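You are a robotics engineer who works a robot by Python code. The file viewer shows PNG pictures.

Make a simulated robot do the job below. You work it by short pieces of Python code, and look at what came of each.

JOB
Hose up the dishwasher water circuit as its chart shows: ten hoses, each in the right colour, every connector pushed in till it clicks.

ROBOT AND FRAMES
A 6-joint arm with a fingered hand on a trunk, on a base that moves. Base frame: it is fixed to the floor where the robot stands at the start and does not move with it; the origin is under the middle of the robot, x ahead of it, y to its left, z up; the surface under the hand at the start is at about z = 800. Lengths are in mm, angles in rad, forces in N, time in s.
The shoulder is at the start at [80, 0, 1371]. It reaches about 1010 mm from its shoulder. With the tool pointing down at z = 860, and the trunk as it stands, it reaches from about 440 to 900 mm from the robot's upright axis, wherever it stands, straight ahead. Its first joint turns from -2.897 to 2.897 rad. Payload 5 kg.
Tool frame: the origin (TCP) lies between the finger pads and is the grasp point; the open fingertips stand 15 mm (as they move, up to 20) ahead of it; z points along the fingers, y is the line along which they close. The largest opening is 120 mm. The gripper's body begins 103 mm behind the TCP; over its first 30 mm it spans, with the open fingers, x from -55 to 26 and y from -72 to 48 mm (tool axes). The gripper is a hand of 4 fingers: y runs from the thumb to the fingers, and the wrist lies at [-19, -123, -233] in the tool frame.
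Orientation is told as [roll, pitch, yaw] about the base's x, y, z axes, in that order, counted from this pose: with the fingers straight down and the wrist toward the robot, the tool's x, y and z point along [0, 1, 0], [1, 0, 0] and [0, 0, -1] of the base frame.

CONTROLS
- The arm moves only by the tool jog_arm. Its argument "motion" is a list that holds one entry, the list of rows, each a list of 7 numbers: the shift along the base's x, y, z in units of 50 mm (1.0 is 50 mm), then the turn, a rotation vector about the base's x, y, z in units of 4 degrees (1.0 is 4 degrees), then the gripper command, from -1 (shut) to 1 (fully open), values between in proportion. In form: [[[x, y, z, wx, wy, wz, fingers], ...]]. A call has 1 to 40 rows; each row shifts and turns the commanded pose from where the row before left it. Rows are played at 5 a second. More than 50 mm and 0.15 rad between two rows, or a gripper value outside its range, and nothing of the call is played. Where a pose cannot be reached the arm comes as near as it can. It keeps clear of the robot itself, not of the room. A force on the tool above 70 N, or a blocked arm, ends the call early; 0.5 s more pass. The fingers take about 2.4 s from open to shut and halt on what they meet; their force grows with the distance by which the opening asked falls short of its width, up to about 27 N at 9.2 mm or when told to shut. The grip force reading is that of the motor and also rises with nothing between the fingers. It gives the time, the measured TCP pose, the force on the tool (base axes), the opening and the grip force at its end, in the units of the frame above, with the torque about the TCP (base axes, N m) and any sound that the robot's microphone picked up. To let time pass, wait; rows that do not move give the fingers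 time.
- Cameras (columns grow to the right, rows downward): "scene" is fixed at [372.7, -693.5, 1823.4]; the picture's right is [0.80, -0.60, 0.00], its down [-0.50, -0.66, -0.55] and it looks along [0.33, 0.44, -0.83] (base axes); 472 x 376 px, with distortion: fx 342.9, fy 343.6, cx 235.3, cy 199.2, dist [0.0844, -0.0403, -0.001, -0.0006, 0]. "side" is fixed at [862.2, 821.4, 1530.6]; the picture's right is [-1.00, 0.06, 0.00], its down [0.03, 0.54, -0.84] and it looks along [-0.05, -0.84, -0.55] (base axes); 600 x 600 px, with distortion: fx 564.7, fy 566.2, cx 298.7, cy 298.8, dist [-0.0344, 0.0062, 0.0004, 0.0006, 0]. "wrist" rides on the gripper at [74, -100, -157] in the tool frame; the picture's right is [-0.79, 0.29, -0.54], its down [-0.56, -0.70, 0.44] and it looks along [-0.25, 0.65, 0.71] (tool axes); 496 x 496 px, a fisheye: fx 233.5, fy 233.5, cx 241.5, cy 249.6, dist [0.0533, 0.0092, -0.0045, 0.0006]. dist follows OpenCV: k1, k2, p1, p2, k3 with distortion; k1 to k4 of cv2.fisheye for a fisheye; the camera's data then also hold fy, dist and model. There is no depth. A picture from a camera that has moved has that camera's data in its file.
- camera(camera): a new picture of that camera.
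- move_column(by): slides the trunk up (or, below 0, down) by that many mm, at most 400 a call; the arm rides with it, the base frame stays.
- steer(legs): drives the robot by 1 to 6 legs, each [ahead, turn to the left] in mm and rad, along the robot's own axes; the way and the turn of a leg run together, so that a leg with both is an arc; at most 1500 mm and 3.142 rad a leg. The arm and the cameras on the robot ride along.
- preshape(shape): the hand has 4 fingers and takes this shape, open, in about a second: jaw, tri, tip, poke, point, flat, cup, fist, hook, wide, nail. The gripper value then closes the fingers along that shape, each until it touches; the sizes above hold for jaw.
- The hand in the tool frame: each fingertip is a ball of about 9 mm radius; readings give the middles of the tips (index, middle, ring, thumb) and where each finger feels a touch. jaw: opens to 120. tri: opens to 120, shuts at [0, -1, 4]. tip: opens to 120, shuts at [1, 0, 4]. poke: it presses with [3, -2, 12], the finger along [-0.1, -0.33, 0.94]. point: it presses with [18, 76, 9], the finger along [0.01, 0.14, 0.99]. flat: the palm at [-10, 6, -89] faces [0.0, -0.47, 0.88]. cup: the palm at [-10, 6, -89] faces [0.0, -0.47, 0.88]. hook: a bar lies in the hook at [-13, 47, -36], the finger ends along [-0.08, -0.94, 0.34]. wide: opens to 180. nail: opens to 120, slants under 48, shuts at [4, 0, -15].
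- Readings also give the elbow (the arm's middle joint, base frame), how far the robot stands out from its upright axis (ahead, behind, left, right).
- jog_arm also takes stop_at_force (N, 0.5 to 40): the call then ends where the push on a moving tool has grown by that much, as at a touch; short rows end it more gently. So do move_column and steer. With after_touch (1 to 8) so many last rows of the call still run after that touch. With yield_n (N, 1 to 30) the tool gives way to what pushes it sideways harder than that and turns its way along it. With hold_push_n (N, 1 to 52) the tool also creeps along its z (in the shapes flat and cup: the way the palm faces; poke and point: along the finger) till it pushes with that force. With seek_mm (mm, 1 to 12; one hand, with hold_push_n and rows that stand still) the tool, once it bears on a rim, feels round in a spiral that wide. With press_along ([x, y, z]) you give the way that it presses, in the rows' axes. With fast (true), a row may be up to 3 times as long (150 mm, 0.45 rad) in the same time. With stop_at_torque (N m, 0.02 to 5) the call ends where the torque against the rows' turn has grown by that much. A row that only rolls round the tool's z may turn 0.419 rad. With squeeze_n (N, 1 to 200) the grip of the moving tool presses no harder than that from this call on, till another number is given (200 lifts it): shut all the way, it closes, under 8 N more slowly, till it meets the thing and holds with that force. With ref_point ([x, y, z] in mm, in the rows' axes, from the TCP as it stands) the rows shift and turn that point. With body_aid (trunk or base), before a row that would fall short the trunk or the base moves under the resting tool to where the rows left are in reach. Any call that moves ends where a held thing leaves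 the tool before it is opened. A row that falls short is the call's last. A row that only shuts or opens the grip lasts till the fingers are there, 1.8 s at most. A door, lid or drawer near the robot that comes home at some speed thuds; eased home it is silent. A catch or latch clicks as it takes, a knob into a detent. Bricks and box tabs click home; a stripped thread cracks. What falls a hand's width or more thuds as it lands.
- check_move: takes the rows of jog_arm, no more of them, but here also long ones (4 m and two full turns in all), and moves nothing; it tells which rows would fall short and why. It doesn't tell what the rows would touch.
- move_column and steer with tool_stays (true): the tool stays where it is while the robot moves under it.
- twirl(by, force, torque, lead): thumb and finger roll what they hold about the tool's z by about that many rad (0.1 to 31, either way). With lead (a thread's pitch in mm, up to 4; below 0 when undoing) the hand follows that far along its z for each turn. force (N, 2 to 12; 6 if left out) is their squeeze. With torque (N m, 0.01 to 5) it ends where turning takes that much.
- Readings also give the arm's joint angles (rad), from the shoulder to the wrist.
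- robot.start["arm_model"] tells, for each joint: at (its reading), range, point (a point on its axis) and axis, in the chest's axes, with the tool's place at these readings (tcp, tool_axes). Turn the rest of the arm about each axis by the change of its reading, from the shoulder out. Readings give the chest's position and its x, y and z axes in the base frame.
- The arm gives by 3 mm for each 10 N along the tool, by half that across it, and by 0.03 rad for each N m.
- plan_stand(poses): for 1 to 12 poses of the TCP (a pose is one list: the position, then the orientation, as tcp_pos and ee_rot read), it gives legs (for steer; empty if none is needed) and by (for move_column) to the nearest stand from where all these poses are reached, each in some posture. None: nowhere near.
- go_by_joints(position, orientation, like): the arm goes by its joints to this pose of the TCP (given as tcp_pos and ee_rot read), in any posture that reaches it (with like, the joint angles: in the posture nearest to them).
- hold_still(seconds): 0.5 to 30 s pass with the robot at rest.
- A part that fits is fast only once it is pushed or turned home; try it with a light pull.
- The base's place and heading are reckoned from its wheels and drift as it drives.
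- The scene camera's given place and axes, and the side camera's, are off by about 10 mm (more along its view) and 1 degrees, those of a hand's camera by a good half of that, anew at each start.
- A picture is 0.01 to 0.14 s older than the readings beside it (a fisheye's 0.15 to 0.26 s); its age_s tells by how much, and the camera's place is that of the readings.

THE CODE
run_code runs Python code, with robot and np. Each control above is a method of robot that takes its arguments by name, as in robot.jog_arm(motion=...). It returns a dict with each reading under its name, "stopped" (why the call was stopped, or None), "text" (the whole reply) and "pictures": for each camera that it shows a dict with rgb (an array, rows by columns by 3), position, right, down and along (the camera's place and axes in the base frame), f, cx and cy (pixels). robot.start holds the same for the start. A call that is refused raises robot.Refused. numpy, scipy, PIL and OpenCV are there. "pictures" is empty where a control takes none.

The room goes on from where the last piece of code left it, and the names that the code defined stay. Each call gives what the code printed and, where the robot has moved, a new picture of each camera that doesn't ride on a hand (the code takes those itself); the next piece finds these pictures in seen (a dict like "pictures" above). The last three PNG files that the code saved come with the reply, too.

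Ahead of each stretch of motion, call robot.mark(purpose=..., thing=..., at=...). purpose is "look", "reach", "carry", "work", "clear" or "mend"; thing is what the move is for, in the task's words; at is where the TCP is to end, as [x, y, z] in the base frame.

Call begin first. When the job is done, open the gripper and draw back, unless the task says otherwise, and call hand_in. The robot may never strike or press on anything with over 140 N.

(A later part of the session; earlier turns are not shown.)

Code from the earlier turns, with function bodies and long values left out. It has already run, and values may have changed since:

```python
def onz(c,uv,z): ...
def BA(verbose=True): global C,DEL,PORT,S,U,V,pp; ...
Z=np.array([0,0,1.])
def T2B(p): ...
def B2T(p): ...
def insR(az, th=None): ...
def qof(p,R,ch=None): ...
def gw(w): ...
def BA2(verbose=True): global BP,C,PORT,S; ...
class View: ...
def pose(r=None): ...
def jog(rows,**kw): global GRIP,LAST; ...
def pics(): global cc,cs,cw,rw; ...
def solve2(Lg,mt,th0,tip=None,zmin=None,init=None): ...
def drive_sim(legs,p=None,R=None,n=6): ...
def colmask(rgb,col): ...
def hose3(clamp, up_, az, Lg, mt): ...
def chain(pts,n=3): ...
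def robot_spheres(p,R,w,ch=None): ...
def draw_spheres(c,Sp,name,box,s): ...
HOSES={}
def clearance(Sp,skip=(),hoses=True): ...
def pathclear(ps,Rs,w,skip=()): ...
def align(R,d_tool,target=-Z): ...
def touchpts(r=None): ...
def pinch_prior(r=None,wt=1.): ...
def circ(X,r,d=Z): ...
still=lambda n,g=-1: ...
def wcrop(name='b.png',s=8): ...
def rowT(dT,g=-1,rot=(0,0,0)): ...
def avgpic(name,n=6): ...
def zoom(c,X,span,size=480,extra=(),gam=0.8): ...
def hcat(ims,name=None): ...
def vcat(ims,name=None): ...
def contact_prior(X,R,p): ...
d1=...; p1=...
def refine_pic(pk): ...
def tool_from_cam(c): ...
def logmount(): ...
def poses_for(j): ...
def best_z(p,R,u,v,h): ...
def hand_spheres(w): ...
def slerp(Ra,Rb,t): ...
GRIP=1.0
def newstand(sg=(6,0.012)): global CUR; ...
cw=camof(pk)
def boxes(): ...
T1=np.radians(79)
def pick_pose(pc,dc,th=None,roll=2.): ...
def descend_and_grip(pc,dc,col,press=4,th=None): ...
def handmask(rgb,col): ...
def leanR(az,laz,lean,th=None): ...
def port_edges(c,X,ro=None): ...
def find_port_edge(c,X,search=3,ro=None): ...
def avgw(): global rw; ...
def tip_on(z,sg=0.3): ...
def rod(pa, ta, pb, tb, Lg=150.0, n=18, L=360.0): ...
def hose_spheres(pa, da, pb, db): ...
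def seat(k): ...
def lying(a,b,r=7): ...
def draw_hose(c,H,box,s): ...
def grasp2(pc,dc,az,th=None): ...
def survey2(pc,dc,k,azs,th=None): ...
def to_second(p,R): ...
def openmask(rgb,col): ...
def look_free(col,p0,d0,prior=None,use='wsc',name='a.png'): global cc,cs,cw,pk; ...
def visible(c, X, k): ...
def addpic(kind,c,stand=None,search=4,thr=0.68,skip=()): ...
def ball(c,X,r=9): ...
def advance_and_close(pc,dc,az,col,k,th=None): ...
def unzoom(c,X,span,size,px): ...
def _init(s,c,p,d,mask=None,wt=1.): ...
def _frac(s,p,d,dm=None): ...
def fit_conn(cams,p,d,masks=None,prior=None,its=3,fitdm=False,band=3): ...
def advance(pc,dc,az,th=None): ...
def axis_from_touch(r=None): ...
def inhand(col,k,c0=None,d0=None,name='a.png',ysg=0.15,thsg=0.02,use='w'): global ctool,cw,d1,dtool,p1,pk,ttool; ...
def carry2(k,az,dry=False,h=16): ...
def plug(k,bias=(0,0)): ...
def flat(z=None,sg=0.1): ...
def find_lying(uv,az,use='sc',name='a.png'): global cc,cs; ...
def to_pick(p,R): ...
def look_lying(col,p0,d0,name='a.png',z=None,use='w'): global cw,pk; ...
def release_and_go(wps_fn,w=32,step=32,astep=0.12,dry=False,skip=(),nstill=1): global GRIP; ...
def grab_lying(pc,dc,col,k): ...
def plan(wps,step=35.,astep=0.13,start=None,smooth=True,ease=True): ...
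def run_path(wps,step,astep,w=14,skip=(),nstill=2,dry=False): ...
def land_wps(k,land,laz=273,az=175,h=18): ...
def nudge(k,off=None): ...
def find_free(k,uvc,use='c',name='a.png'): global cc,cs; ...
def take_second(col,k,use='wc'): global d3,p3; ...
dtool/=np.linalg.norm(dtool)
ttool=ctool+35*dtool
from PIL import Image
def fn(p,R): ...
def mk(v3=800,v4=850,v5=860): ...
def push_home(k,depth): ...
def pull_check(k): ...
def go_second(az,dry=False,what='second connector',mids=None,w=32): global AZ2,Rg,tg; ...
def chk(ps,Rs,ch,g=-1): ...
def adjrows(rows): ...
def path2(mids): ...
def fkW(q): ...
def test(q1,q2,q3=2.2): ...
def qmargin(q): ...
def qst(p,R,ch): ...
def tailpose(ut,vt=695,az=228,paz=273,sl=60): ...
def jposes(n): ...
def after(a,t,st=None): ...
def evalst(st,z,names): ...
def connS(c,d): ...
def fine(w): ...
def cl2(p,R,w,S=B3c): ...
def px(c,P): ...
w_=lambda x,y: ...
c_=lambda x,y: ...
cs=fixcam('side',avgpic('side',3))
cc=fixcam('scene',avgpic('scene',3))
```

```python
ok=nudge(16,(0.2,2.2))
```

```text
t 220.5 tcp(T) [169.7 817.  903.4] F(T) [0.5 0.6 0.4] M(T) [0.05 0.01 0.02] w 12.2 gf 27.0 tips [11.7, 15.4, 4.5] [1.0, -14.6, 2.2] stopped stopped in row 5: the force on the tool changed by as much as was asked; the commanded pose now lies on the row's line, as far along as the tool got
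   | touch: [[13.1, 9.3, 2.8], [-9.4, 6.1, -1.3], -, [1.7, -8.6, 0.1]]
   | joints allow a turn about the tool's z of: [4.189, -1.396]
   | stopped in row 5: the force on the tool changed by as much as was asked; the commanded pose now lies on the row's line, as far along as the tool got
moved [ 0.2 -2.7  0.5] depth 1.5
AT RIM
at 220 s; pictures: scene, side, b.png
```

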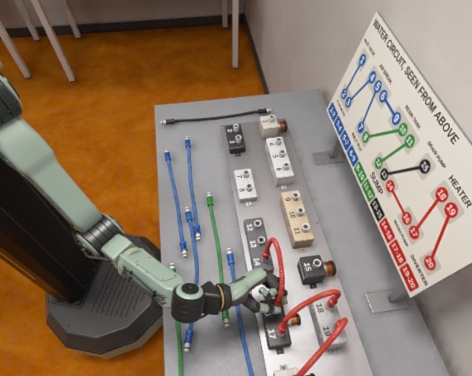

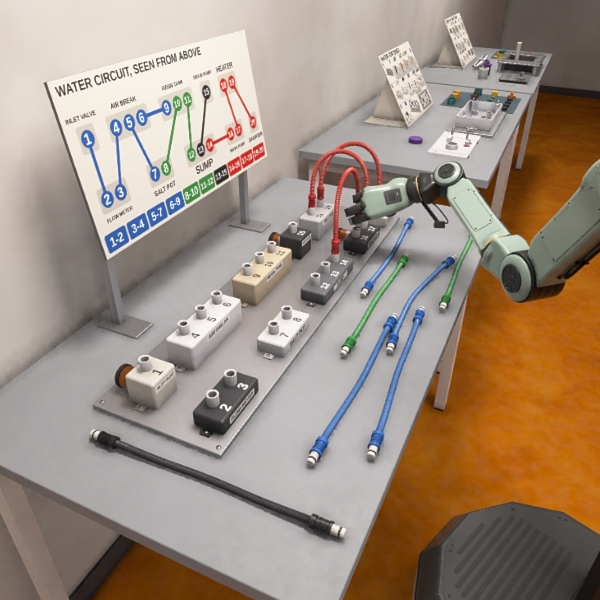

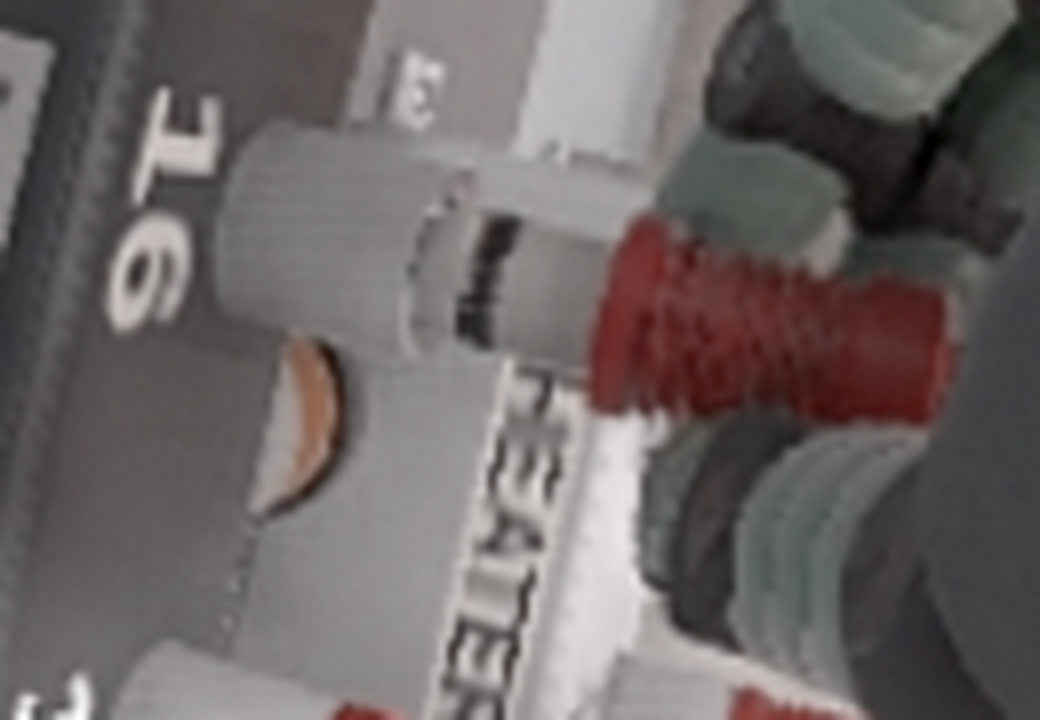

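```python
pa=pose()[0]
r=jog([rowT([0,1.0,0])]+still(2),hold_push_n=9,seek_mm=3,press_along=[0,0,-1]); sink=pa[2]-pose()[0][2]; print('sank',sink,B2T(pose()[0]-pa))
if sink>4: ok=push_home(16,sink+1.2) if 'snap' not in r['text'] else print('snapped already')
```

```text
t 225.2 tcp(T) [168.7 819.7 889.8] F(T) [ 0.5 -0.7  2.3] M(T) [-0.01  0.05  0.04] w 10.2 gf 26.8 tips [9.7, 15.5, 4.9] [-2.3, -11.6, 2.1] stopped stopped in row 3: it sank and bears again, or is held from two sides; the commanded pose is now the measured one
   | mean force: [0.53, -0.3, 4.21]
   | touch: [[11.1, 9.4, 4.3], [-10.2, 7.4, -3.4], -, [0.3, -7.1, -0.6]]
   | joints allow a turn about the tool's z of: [1.396, -1.396]
   | the tool went since the first touch: [1.8, -0.8, -13.2]
   | stopped in row 3: it sank and bears again, or is held from two sides; the commanded pose is now the measured one
sank 13.600000000000023 [ -0.945   2.666 -13.6  ]
t 226.7 tcp(T) [168.  820.2 882.9] F(T) [ 0.1  3.2 17.6] M(T) [0.04 0.25 0.01] w 7.9 gf 27.3 tips [10.7, 14.2, 5.1] [-2.3, -11.6, 2.1] stopped None
   | touch: [[12.2, 8.9, 4.6], [-9.4, 6.6, -2.2], -, [-0.1, -8.0, -1.6]]
   | joints allow a turn about the tool's z of: [1.396, -1.396]
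   | heard: snap
push moved [-0.7  0.5 -6.9]
t 227.8 tcp(T) [170.6 820.9 884.2] F(T) [ 0.3  1.4 -6.2] M(T) [0.03 0.09 0.03] w 7.4 gf 26.7 tips [10.7, 15.4, 4.9] [0.1, -13.0, 1.8] stopped None
   | mean force: [1.86, -1.86, -3.49]
   | touch: [[11.4, 8.8, 4.7], [-8.8, 7.3, -3.7], -, [2.2, -7.9, -1.2]]
   | joints allow a turn about the tool's z of: [1.396, -1.396]
pull rose 1.3 F 6.2
t 228.6 tcp(T) [169.  819.7 886.8] F(T) [ 2.   0.1 -9.7] M(T) [-0.01  0.02  0.01] w 7.4 gf 26.9 tips [10.7, 15.4, 4.9] [0.1, -13.0, 1.8] stopped None
   | mean force: [-0.94, -1.12, -10.63]
   | touch: [[12.0, 9.6, 3.1], [-8.7, 6.9, -3.0], -, [2.9, -7.6, -2.1]]
   | joints allow a turn about the tool's z of: [1.396, -1.396]
pull rose 3.9 F 9.7
HELD
at 229 s; pictures: scene, side, b.png
```

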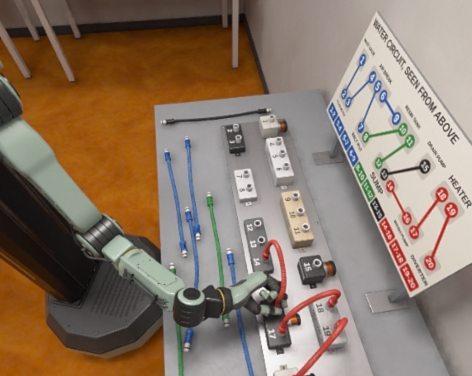

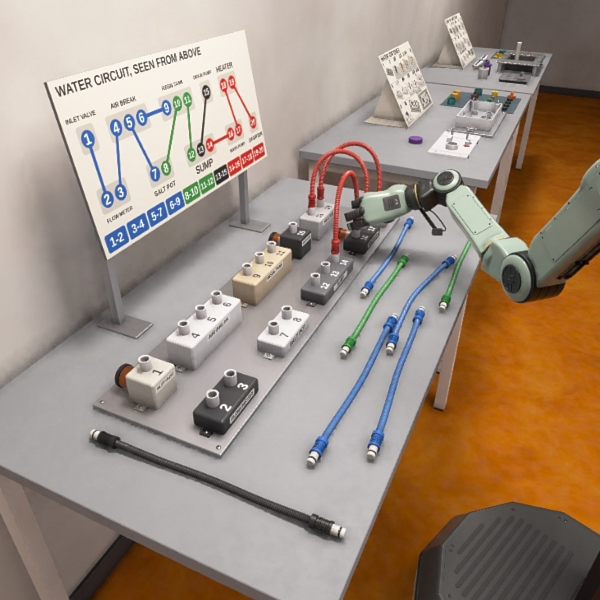

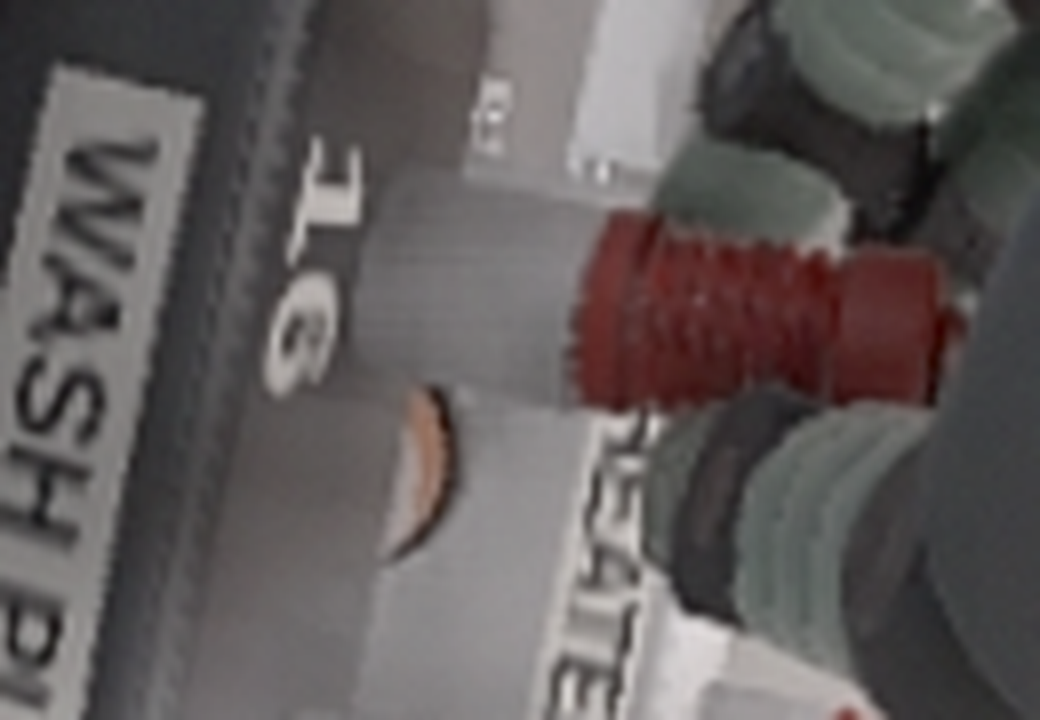

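```python
T2=np.radians(77); HOSES.pop('cur'); HOSES['a14']=hose_spheres(seat(14),-Z,seat(16),-Z)
pf,df=find_lying((-663,553),270,use='s')
tg,Rp=pick_pose(pf,df); p,R=pose()
def mkfn(a,b,c,vv):
    return lambda p,R:[(p-R[:,2]*42+Z*10,R,None),(T2B([70,745,945]),slerp(R,Rp,a),None),(T2B([-210,vv,950]),slerp(R,Rp,b),None),(T2B([-500,vv-70,930]),slerp(R,Rp,c),gw(30)),(tg+Z*22+T2B([28,14,45]),slerp(R,Rp,.97),gw(30)),(tg+Z*22,Rp,gw(30))]
for prm in ((.1,.35,.75,740),(.1,.3,.7,760),(.15,.45,.8,740)):
    print(prm); release_and_go(mkfn(*prm),w=34,step=47,astep=0.13,nstill=2,dry=True)
```

```text
lying at [-659.7  552.7  810.1] [ 0.063 -0.998  0.006]
(0.1, 0.35, 0.75, 740)
22 rows; qmin [-1.02  0.16  1.55  0.46 -1.89 -2.16] qmax [ 0.5   0.38  2.22  0.98 -1.22 -0.7 ] max dq 0.17
[(9.2, 'a14', 'sph0', 'row0'), (12.1, 'K', 'sph10', 'row21'), (21.3, 'table', 'sph10', 'row21'), (27.7, 'port16', 'sph0', 'row0')]
every row is in reach
(0.1, 0.3, 0.7, 760)
23 rows; qmin [-1.02  0.16  1.54  0.41 -1.84 -2.16] qmax [ 0.5   0.39  2.2   0.98 -1.22 -0.7 ] max dq 0.16
[(8.8, 'a14', 'sph0', 'row0'), (12.1, 'K', 'sph10', 'row22'), (21.3, 'table', 'sph10', 'row22'), (27.0, 'port16', 'sph0', 'row0')]
every row is in reach
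(0.15, 0.45, 0.8, 740)
22 rows; qmin [-1.02  0.24  1.55  0.54 -1.94 -2.16] qmax [ 0.5   0.41  2.14  0.98 -1.22 -0.7 ] max dq 0.16
[(9.2, 'a14', 'sph0', 'row0'), (12.1, 'K', 'sph10', 'row21'), (21.3, 'table', 'sph10', 'row21'), (27.7, 'port16', 'sph0', 'row0')]
every row is in reach
at 229 s; pictures: scene, side, a.png
```

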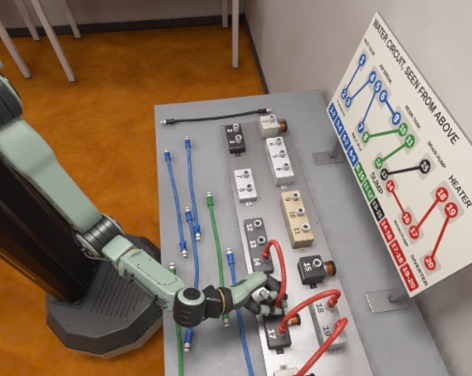

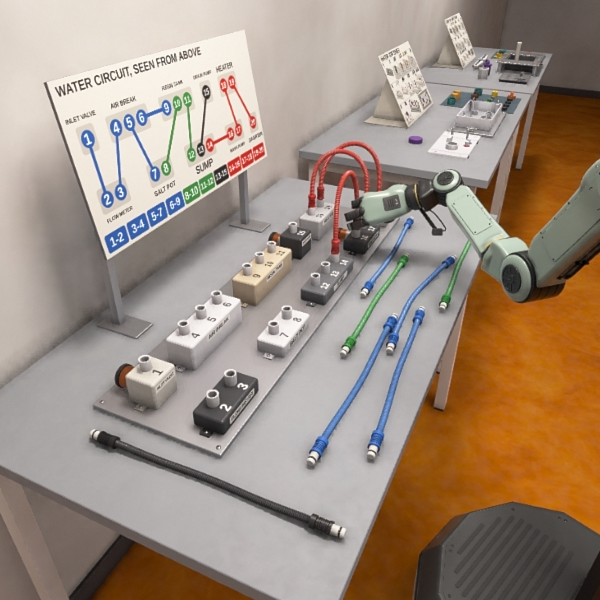

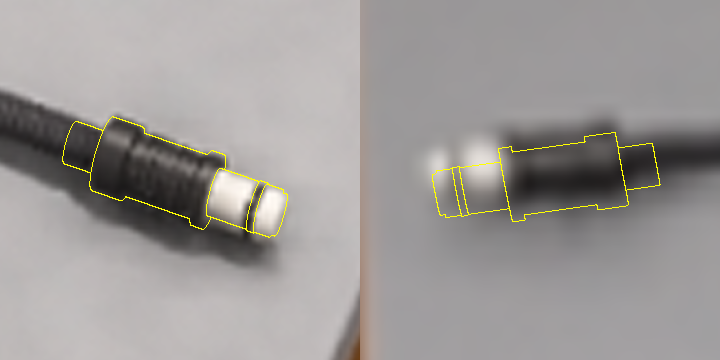

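```python
pf=pf-U*2; tg,Rp=pick_pose(pf,df)
robot.mark(purpose='reach',thing='black hose for 13-15',at=tg.tolist())
r=release_and_go(mkfn(.1,.33,.72,745),w=34,step=47,astep=0.13,nstill=2)
pf,df=look_lying('black',pf,df)
```

```text
22 rows; qmin [-1.02  0.16  1.55  0.44 -1.87 -2.16] qmax [ 0.5   0.38  2.22  0.98 -1.22 -0.7 ] max dq 0.17
[(9.2, 'a14', 'sph0', 'row0'), (13.6, 'K', 'sph10', 'row21'), (21.3, 'table', 'sph10', 'row21'), (27.8, 'port16', 'sph0', 'row0')]
every row is in reach
t 234.9 tcp(T) [-660.8  555.3  832.2] F(T) [ 0.5 -0.3 -1. ] M(T) [ 0.03 -0.01  0.02] w 31.2 gf 0.0 tips [11.1, 23.9, 4.9] [0.7, -24.5, 3.2] stopped None
   | mean force: [0.16, 0.32, -0.38]
   | joints allow a turn about the tool's z of: [2.094, -1.047]
   err(T) [ 1.8 -2.3 -3.9]
ports [] conn [-660.8  555.2  810.1] [ 0.004 -1.     0.001] in tool [-3.7 -0.1 22.7] vis-read [0.7 0.6 0.9]
at 235 s; pictures: scene, side, a.png
```

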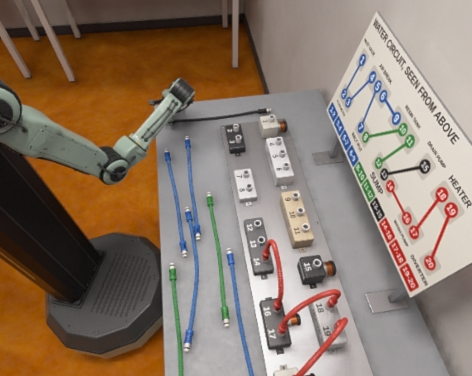

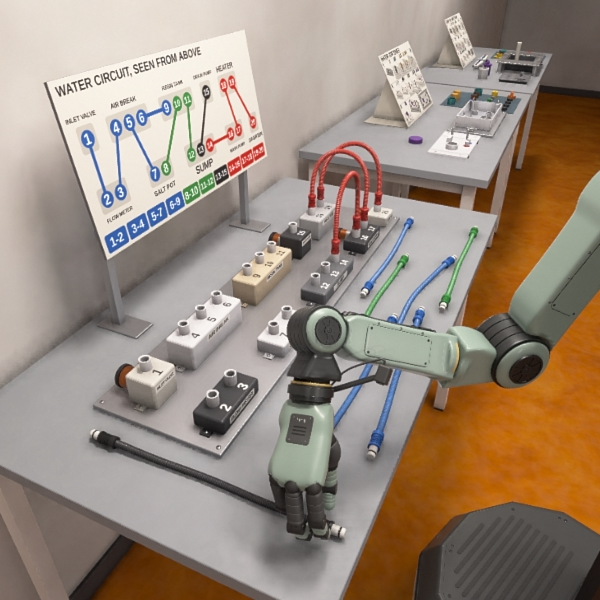

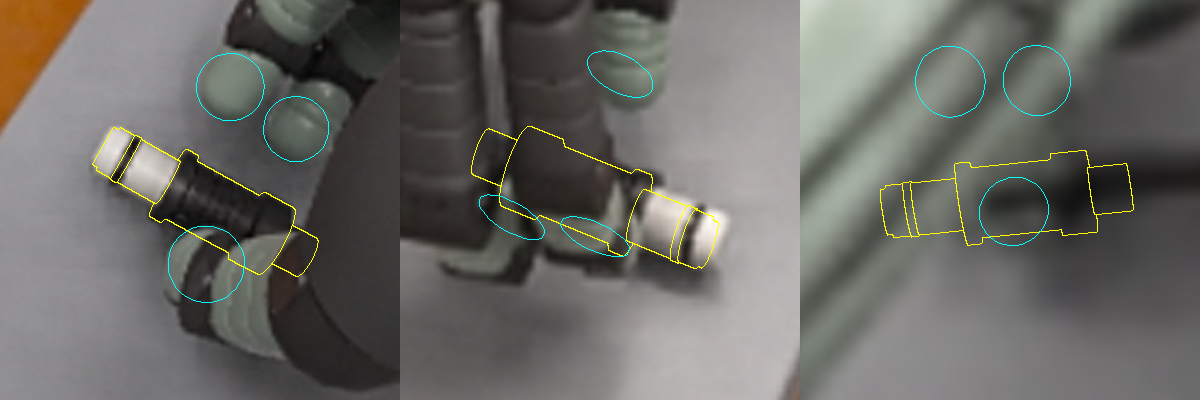

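```python
pw,Rw=grab_lying(pf,df,'black',15)
```

```text
delta [ -1.314   4.295 -18.985]
t 236.7 tcp(T) [-664.5  563.4  816.9] F(T) [ 0.3 -0.3 -0.4] M(T) [-0.03  0.02  0.01] w 31.2 gf 0.1 tips [11.1, 23.9, 4.9] [0.7, -24.5, 3.2] stopped stopped in row 6: the force on the tool changed by as much as was asked; the commanded pose now lies on the row's line, as far along as the tool got
   | joints allow a turn about the tool's z of: [2.094, -1.571]
   | stopped in row 6: the force on the tool changed by as much as was asked; the commanded pose now lies on the row's line, as far along as the tool got
went down [ -3.777   8.069 -15.3  ] middle tip z 811.21676039744 index 815.1414235578914 thumb 812.9933540523714
t 238.7 tcp(T) [-664.7  563.2  816.5] F(T) [-0.4 -0.5  0.6] M(T) [0.01 0.   0.02] w 14.7 gf 26.7 tips [12.4, 14.6, 4.2] [1.0, -16.3, 3.0] stopped None
   | mean force: [-0.09, 0.48, 1.38]
   | touch: [[10.9, 7.0, 5.4], [-12.1, 11.4, 4.7], -, [-1.4, -11.5, 4.3]]
   | joints allow a turn about the tool's z of: [2.094, -1.571]
[[12.4, 14.6, 4.2], [-11.8, 17.5, 3.9], [-33.0, -6.6, -74.6], [1.0, -16.3, 3.0]]
ports seen [] touch axis [-1.8 -1.6  6.5] in tool [ 6.2 -1.5  7.5] [ 0.989 -0.025  0.144] theta 81.7 tip-port [-727.4 -434.   -82.5] d [ 0.034 -0.998  0.045] vis-read [ 1.  -1.9 -0.8]
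at 239 s; pictures: scene, side, a.png
```

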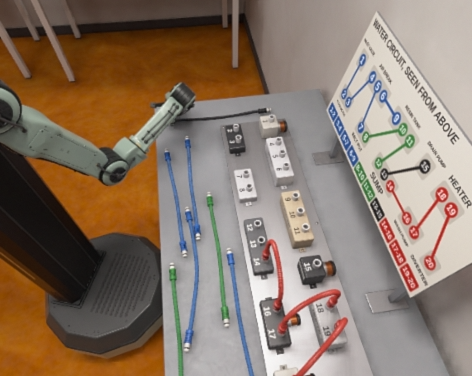

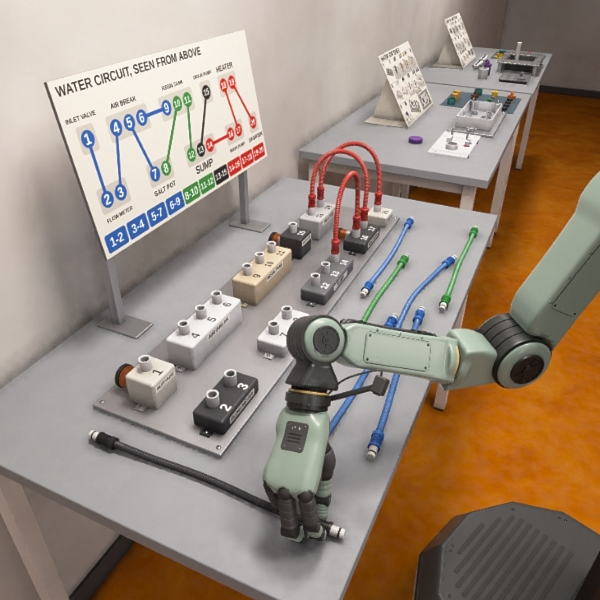

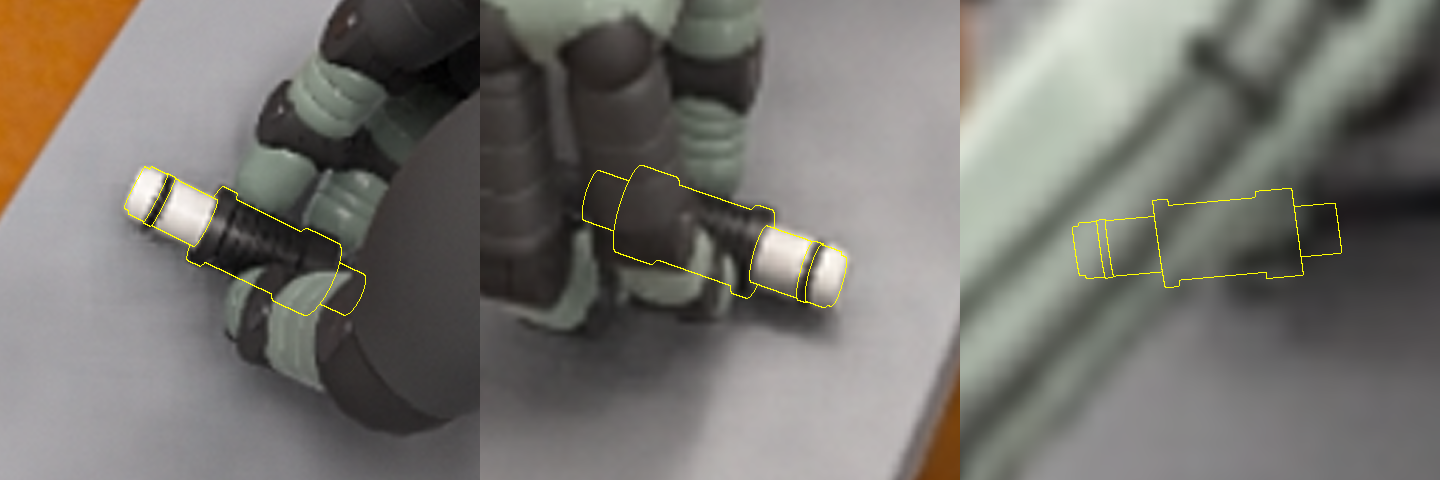

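```python
HOSES.pop('K',None); p,R=pose(); R2=leanR(262,86,55)
wps=[(p+Z*45,slerp(R,R2,.2),-1,25),(T2B([-655,625,990]),R2,-1,38),(T2B([-620,700,1160]),leanR(245,66,32),-1,40),(T2B([-480,800,1182]),leanR(214,355,30),-1,42),(T2B([-260,895,1135]),leanR(190,292,28),-1,44),(T2B([-40,945,1092]),leanR(175,252,27),-1,34)]
run_path(wps,30,0.13,dry=True)
rows,ps,Rs=plan(wps,30,0.13)
def tails(ps,Rs,out=235,down=255):
    for x,y in zip(ps,Rs):
        q=qof(x,y); d=B2T(-y@dtool); a=np.arctan2(d[1],d[0]); print(B2T(x).round(),None if q is None else q.round(2),round(np.degrees(a)%360),round(np.degrees(np.arccos(d[2]))),'tail',(B2T(x)+[out*np.cos(a),out*np.sin(a),-down]).round())
tails(ps[8::2],Rs[8::2])
```

```text
30 rows; qmin [-1.26  0.34  1.22 -1.67 -1.86 -0.86] qmax [-0.45  0.69  2.07  0.6  -1.08  0.22] max dq 0.11
[(14.0, 'table', 'sph10', 'row0'), (68.0, 'B1', 'sph25', 'row0'), (93.2, 'port9', 'sph52', 'row29'), (99.4, 'blk9', 'sph52', 'row29')]
every row is in reach 32
[-640.  667. 1104.] [-1.23  0.62  2.07 -0.24 -1.86 -0.8 ] 78 45 tail [-590.  896.  849.]
[-621.  698. 1159.] [-1.26  0.69  2.07 -0.45 -1.82 -0.86] 69 35 tail [-537.  918.  904.]
[-588.  732. 1172.] [-1.25  0.67  2.04 -0.65 -1.7  -0.76] 48 31 tail [-430.  906.  917.]
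[-535.  768. 1179.] [-1.2   0.64  2.02 -0.81 -1.59 -0.63] 23 30 tail [-319.  860.  924.]
[-475.  803. 1182.] [-1.12  0.61  1.97 -0.96 -1.5  -0.47] 359 31 tail [-240.  799.  927.]
[-402.  840. 1170.] [-1.02  0.57  1.89 -1.1  -1.38 -0.38] 339 27 tail [-182.  755.  915.]
[-319.  875. 1149.] [-0.89  0.53  1.77 -1.25 -1.26 -0.23] 316 26 tail [-150.  711.  894.]
[-243.  900. 1132.] [-0.77  0.53  1.63 -1.4  -1.19 -0.06] 296 27 tail [-141.  688.  877.]
[-176.  919. 1118.] [-0.66  0.54  1.53 -1.46 -1.14  0.  ] 285 26 tail [-117.  691.  863.]
[-112.  934. 1106.] [-0.56  0.57  1.4  -1.54 -1.1   0.09] 273 25 tail [-102.  700.  851.]
[ -53.  944. 1094.] [-0.47  0.61  1.25 -1.65 -1.08  0.2 ] 260 25 tail [-93. 712. 839.]
at 239 s; pictures: scene, side
```

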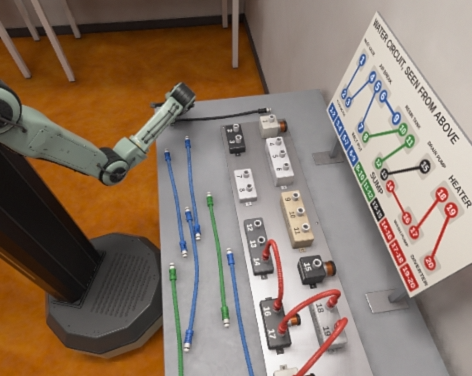

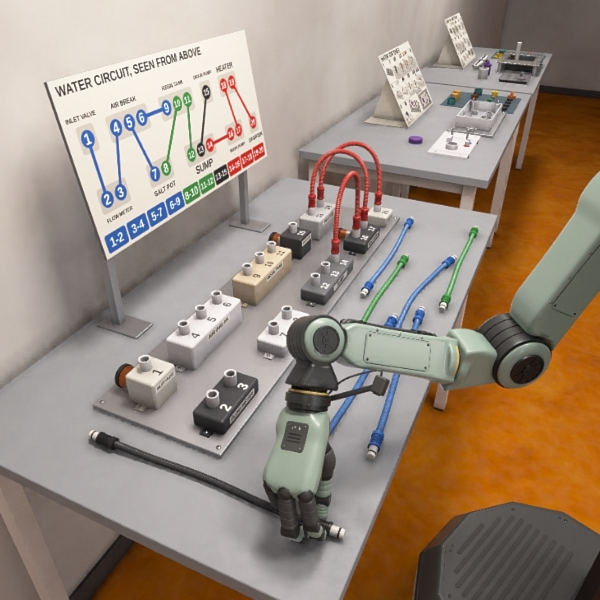

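```python
robot.mark(purpose='carry',thing='black hose connector to port 15',at=seat(15).tolist())
r=run_path(wps,30,0.13,nstill=3)
pics()
Image.fromarray(cs['rgb'].astype(np.uint8)).crop((250,130,550,430)).resize((900,900),Image.LANCZOS).save('b.png')
Image.fromarray(cc['rgb'].astype(np.uint8)).crop((150,150,350,350)).resize((1000,1000),Image.LANCZOS).save('c.png')
Image.fromarray(cw['rgb'].astype(np.uint8)).resize((992,992),Image.LANCZOS).save('a.png')
```

```text
30 rows; qmin [-1.26  0.34  1.22 -1.67 -1.86 -0.86] qmax [-0.45  0.69  2.07  0.6  -1.08  0.22] max dq 0.11
[(14.0, 'table', 'sph10', 'row0'), (68.0, 'B1', 'sph25', 'row0'), (93.2, 'port9', 'sph52', 'row29'), (99.4, 'blk9', 'sph52', 'row29')]
every row is in reach 33
t 245.4 tcp(T) [ -39.3  944.6 1094.4] F(T) [ 0.2 -0.2  0.3] M(T) [ 0.04  0.02 -0.02] w 14.1 gf 26.5 tips [12.1, 13.0, 3.5] [1.0, -16.3, 3.0] stopped None
   | mean force: [0.21, -0.05, -0.19]
   | touch: [[11.1, 8.7, 6.4], [-12.4, 11.0, 3.6], -, [-1.5, -11.7, 5.4]]
   | joints allow a turn about the tool's z of: [0.698, -1.92]
   err(T) [ 0.7 -0.4  2.4]
at 245 s; pictures: scene, side, b.png, c.png, a.png
```

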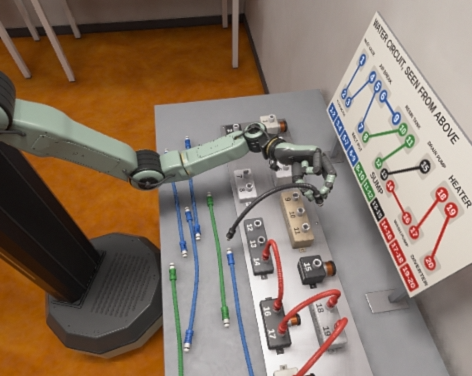

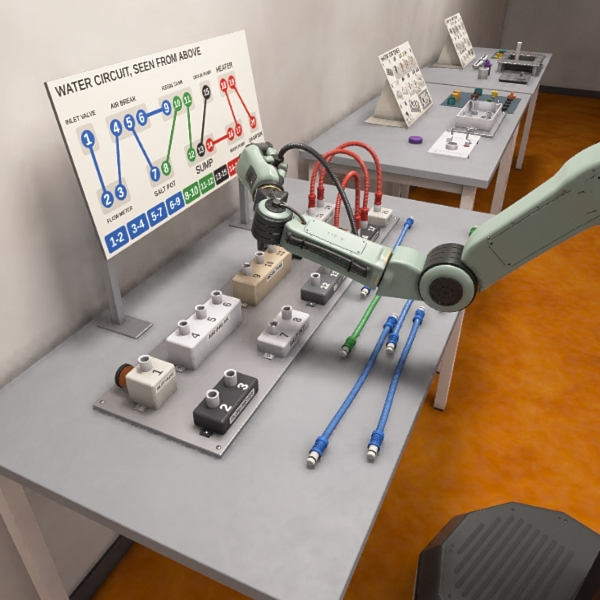

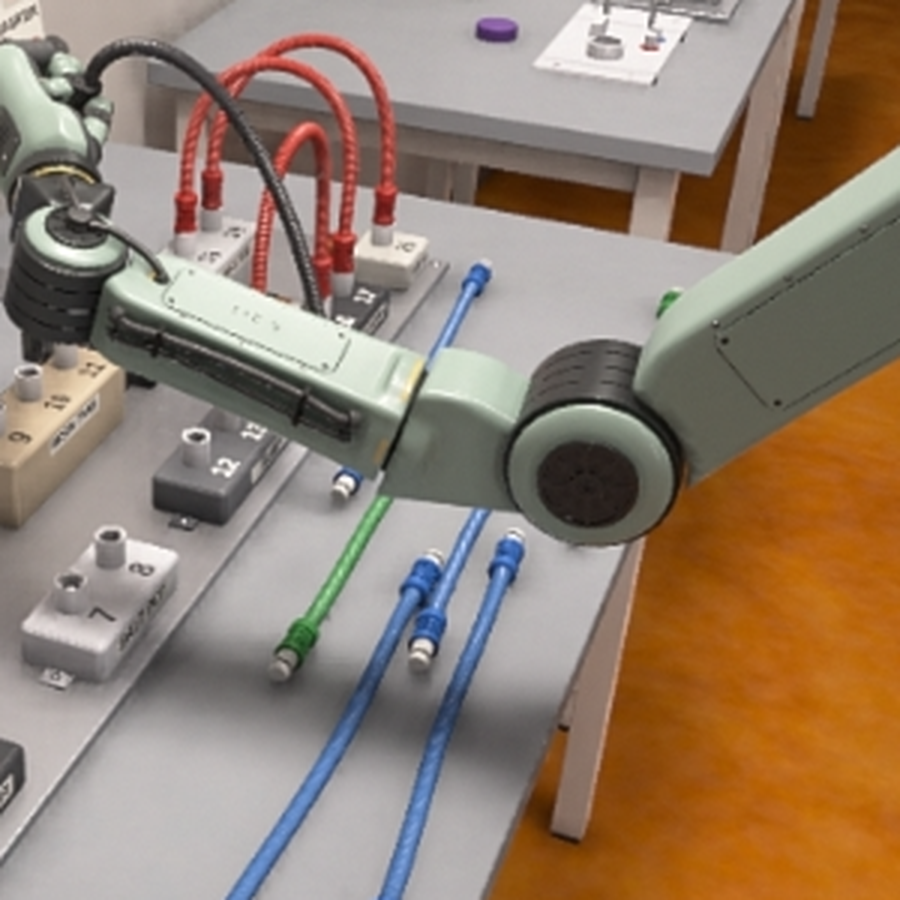

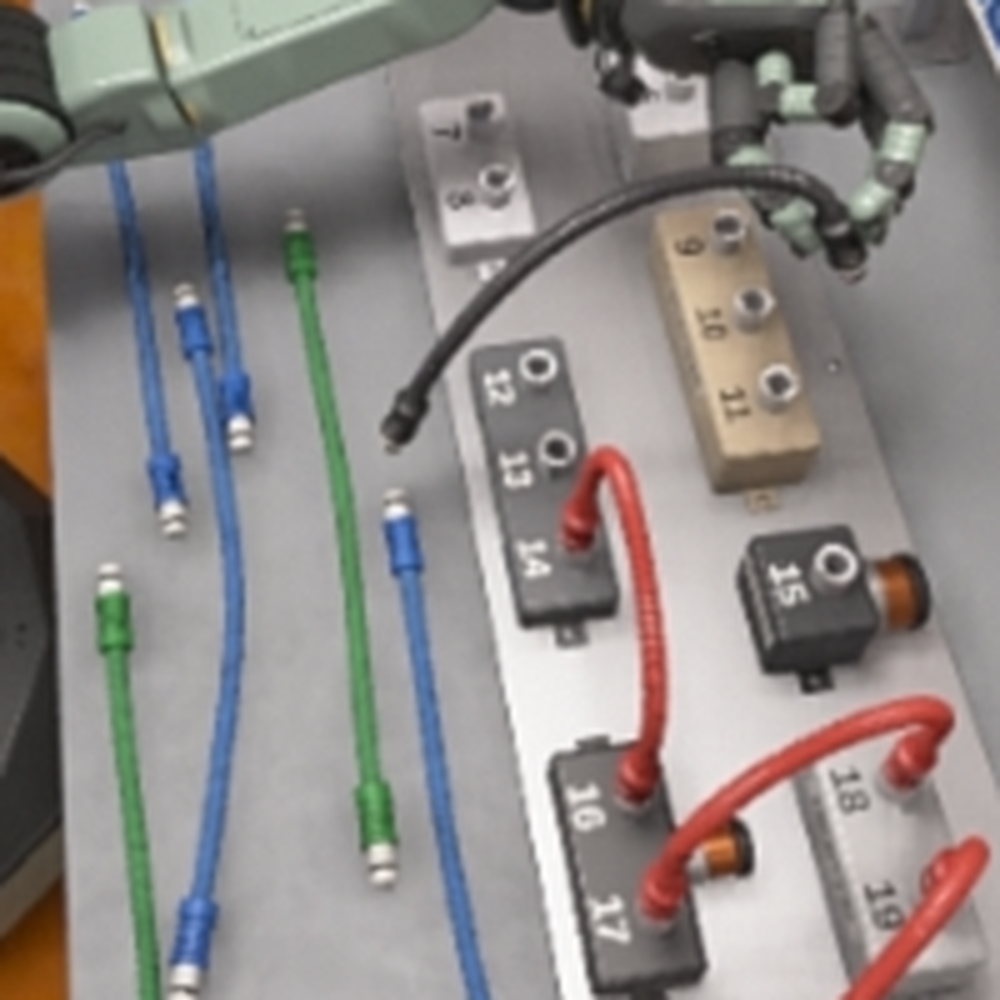

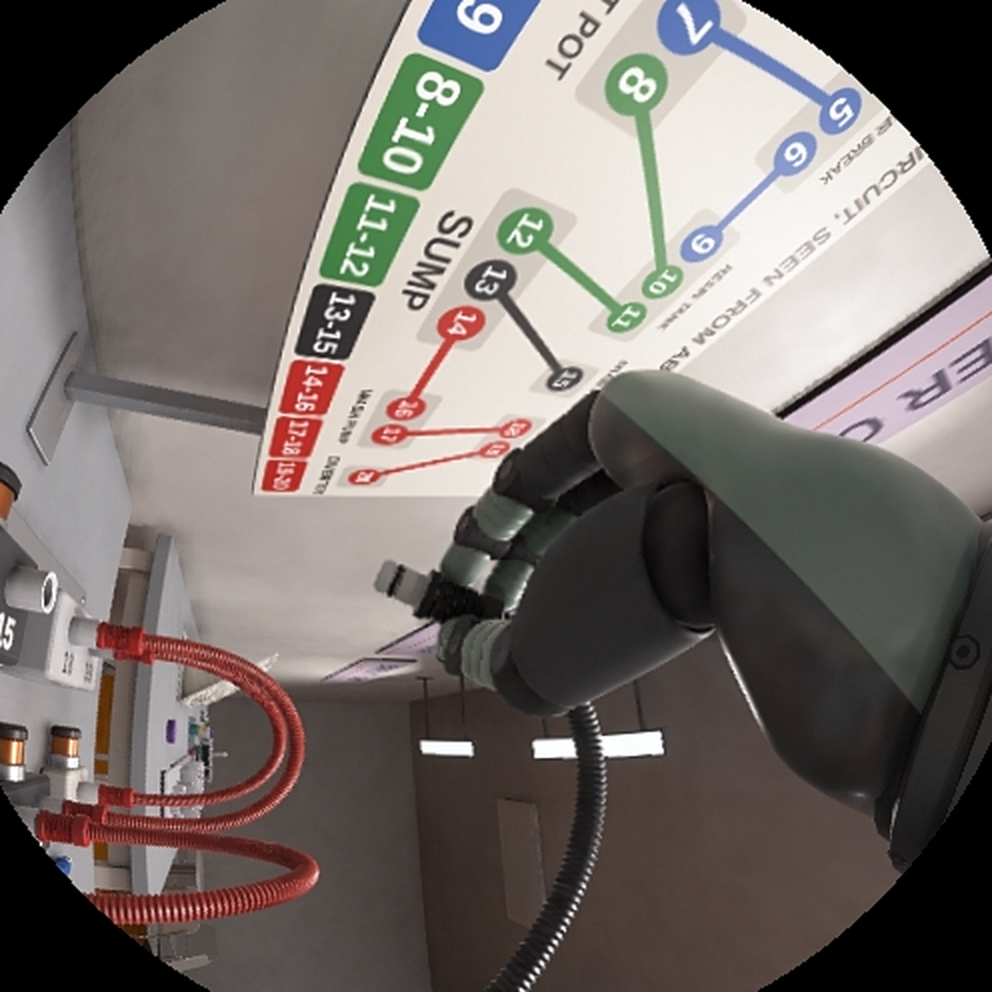

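```python
for z in (820,840,860): print(B2T(onz(cc,(227.9,238.9),z)[0]).round())
for az in (160,166,172,178,184,190):
    Ri=align(insR(az,T1),dtool); pre=PORT[15]+Z*18-Ri@ttool
    q=qof(pre-Z*38,Ri); print(az,clearance(robot_spheres(pre-Z*38,Ri,34),skip=('port15',))[:3],None if q is None else q.round(2))
```

```text
[-84. 715. 820.]
[-74. 713. 840.]
[-63. 712. 860.]
160 [(-19.0, 'blk9', 52), (9.9, 'port10', 52), (14.7, 'port11', 47)] None
166 [(-3.8, 'blk9', 52), (10.2, 'port11', 47), (15.0, 'port10', 48)] None
172 [(10.1, 'port11', 47), (16.7, 'blk9', 52), (18.0, 'port10', 48)] [-0.29  0.75  0.68 -1.55 -0.99  0.22]
178 [(8.2, 'blk12', 52), (9.1, 'port11', 46), (14.6, 'port12', 52)] [-0.27  0.64  0.88 -1.48 -0.88  0.09]
184 [(-4.3, 'port12', 52), (-1.9, 'blk12', 52), (9.1, 'port11', 46)] [-0.25  0.56  1.03 -1.41 -0.75 -0.02]
190 [(-18.5, 'port12', 52), (-2.1, 'blk12', 52), (8.5, 'port11', 45)] [-0.22  0.49  1.14 -1.32 -0.63 -0.13]
at 245 s; pictures: none, as the robot has not moved
```

```python
Ri=align(insR(175,T1),dtool); pre=PORT[15]+Z*18-Ri@ttool; Rl=leanR(175,250,25)
wps=[(T2B([-52,947,1040]),Rl,-1,20),(T2B([15,950,985]),slerp(Rl,Ri,0.55),-1,22),(pre+T2B([-6,0,18]),slerp(Rl,Ri,0.93),-1,20),(pre,Ri,-1,14)]
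r=run_path(wps,30,0.13)
pw,Rw=inhand('black',15)
```

```text
12 rows; qmin [-0.47  0.61  0.94 -1.72 -1.11 -0.03] qmax [-0.28  0.67  1.2  -1.41 -0.95  0.32] max dq 0.09
[(33.9, 'blk9', 'sph52', 'row6'), (35.9, 'port12', 'sph52', 'row11'), (41.6, 'port15', 'sph0', 'row11'), (44.1, 'blk12', 'sph52', 'row11')]
every row is in reach 14
t 250.2 tcp(T) [ 61.6 955.  951.5] F(T) [ 0.1 -0.3 -0.2] M(T) [ 0.07 -0.03  0.02] w 14.0 gf 26.9 tips [12.1, 13.0, 3.5] [1.0, -16.3, 3.0] stopped None
   | mean force: [-0.02, 0.53, -0.25]
   | touch: [[11.5, 7.6, 5.8], [-12.1, 10.9, 3.7], -, [-1.5, -11.2, 6.0]]
   | joints allow a turn about the tool's z of: [0.524, -1.047]
   err(T) [ 1.7  0.3 -2.4]
ports seen [15] touch axis [-1.6 -1.8  8.4] in tool [ 5.5 -2.   7. ] [ 0.981 -0.081  0.175] theta 79.9 tip-port [ 2.7 -4.2 17. ] d [ 0.029 -0.065 -0.997] vis-read [ 0.3 -1.7  0.5]
at 250 s; pictures: scene, side, a.png
```

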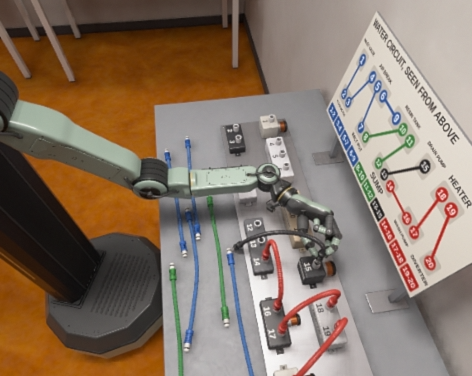

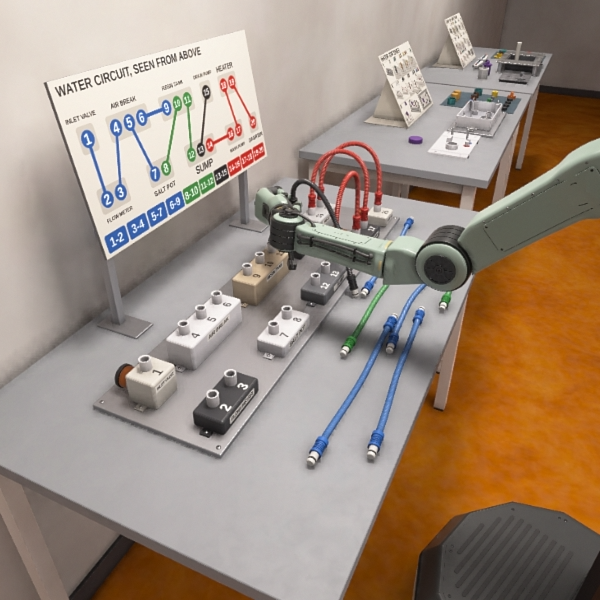

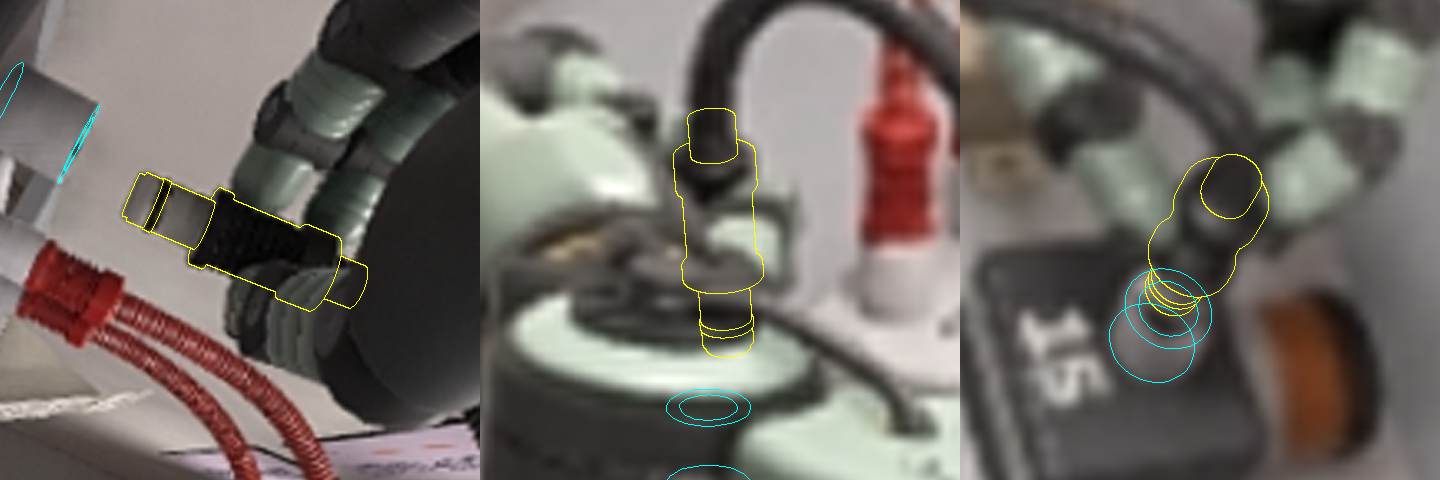

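```python
def plug(k,bias=(0,0),tilt=0.8):
    Rw,pw=tool_from_cam(cw); pa,Ra=pose(); tip=p1+35*d1; tl=Rw.T@(tip-pw)
    ax=np.cross(d1,-Z); rot=ax*tilt if np.linalg.norm(ax)>0.025 else np.zeros(3)
    off=B2T(tip+np.cross(rot,tip-pw)-PORT[k]); off[:2]+=bias; h=off[2]
    robot.mark(purpose='work',thing='hose connector into port %d'%k,at=(pa-Z*(h+20)).tolist())
    a=max(0,h-5.5)
    r=jog([rowT([-off[0]*0.6,-off[1]*0.6,-a*0.35],GRIP,rot*0.6),rowT([-off[0]*0.4,-off[1]*0.4,-a*0.4],GRIP,rot*0.4),rowT([0,0,-a*0.25])])
    def tipnow():
        pb,Rb=pose(); return B2T(tip+(pb+Rb@tl)-(pa+Ra@tl)-PORT[k])+np.r_[bias,0]
    e=tipnow(); print('above rim',e.round(1)); c=np.where(np.abs(e[:2])>0.4,e[:2]*0.85,0); L=e[2]+12-1.5; n=int(np.ceil(L/4))
    r=jog([rowT([-c[0],-c[1],-1.5])]+[rowT([0,0,-L/n])]*n,stop_at_force=5); e=tipnow(); depth=-e[2]; print('tip',e.round(1))
    if r['gripper_width']<6: print('GRIP?'); pics(); wcrop(); return False
    if depth<4:
        pb=pose()[0]; r=jog(still(3),hold_push_n=9,seek_mm=3.5,press_along=[0,0,-1]); e=tipnow(); depth=-e[2]; print('after seek',e.round(1))
        if depth<7: print('AT RIM'); pics(); wcrop(); return False
        if 'snap' in r['text']: return pull_check(k)
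    return push_home(k,depth)
ok=plug(15)
```

```text
t 251.2 tcp(T) [ 59.1 956.5 941.6] F(T) [ 0.2 -0.6 -0.7] M(T) [0. 0. 0.] w 14.0 gf 27.5 tips [12.1, 13.0, 3.5] [1.0, -16.3, 3.0] stopped None
   | touch: [[10.6, 8.0, 6.1], [-12.0, 11.3, 4.5], -, [-2.1, -11.2, 5.1]]
   | joints allow a turn about the tool's z of: [0.524, -1.222]
above rim [-0.9 -0.3  6.7]
t 252.8 tcp(T) [ 58.8 957.  925.3] F(T) [-1.3  0.   3.1] M(T) [ 0.01  0.02 -0.02] w 14.2 gf 26.5 tips [10.1, 13.3, 4.4] [-1.2, -17.4, 2.8] stopped None
   | touch: [[8.9, 7.1, 5.9], [-11.9, 11.3, 4.4], -, [-3.4, -10.9, 4.2]]
   | joints allow a turn about the tool's z of: [0.349, -1.047]
tip [-1.2  0.2 -9.6]
t 254.9 tcp(T) [ 57.2 956.4 911.6] F(T) [-0.7  1.7 16.5] M(T) [ 0.06 -0.06  0.11] w 13.9 gf 27.3 tips [10.1, 13.3, 4.4] [-4.1, -17.1, 1.9] stopped None
   | touch: [[8.4, 6.5, 5.6], [-12.5, 11.3, 4.7], -, [-4.3, -10.0, 3.6]]
   | joints allow a turn about the tool's z of: [0.175, -1.047]
   | heard: snap
push moved [ -1.6  -0.6 -13.7]
t 256.1 tcp(T) [ 58.8 955.8 915.5] F(T) [-2.7  1.  -5.6] M(T) [0.03 0.07 0.01] w 13.1 gf 27.1 tips [10.1, 13.3, 4.4] [-1.0, -17.2, 2.8] stopped None
   | mean force: [1.67, 0.37, -3.93]
   | touch: [[9.9, 7.9, 6.0], [-13.1, 9.2, 4.4], -, [-2.3, -10.6, 4.2]]
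   | joints allow a turn about the tool's z of: [0.349, -1.047]
pull rose 3.9 F 5.6
t 256.9 tcp(T) [ 59.5 956.1 915.9] F(T) [-0.6 -0.1 -9.1] M(T) [ 0.01  0.09 -0.01] w 12.8 gf 27.3 tips [10.1, 13.3, 4.4] [-1.0, -17.2, 2.8] stopped None
   | mean force: [0.38, 1.16, -9.16]
   | touch: [[10.8, 8.0, 6.0], [-11.5, 11.3, 4.7], -, [-3.2, -11.2, 4.8]]
   | joints allow a turn about the tool's z of: [0.349, -1.047]
pull rose 4.3 F 9.1
HELD
at 257 s; pictures: scene, side, b.png
```

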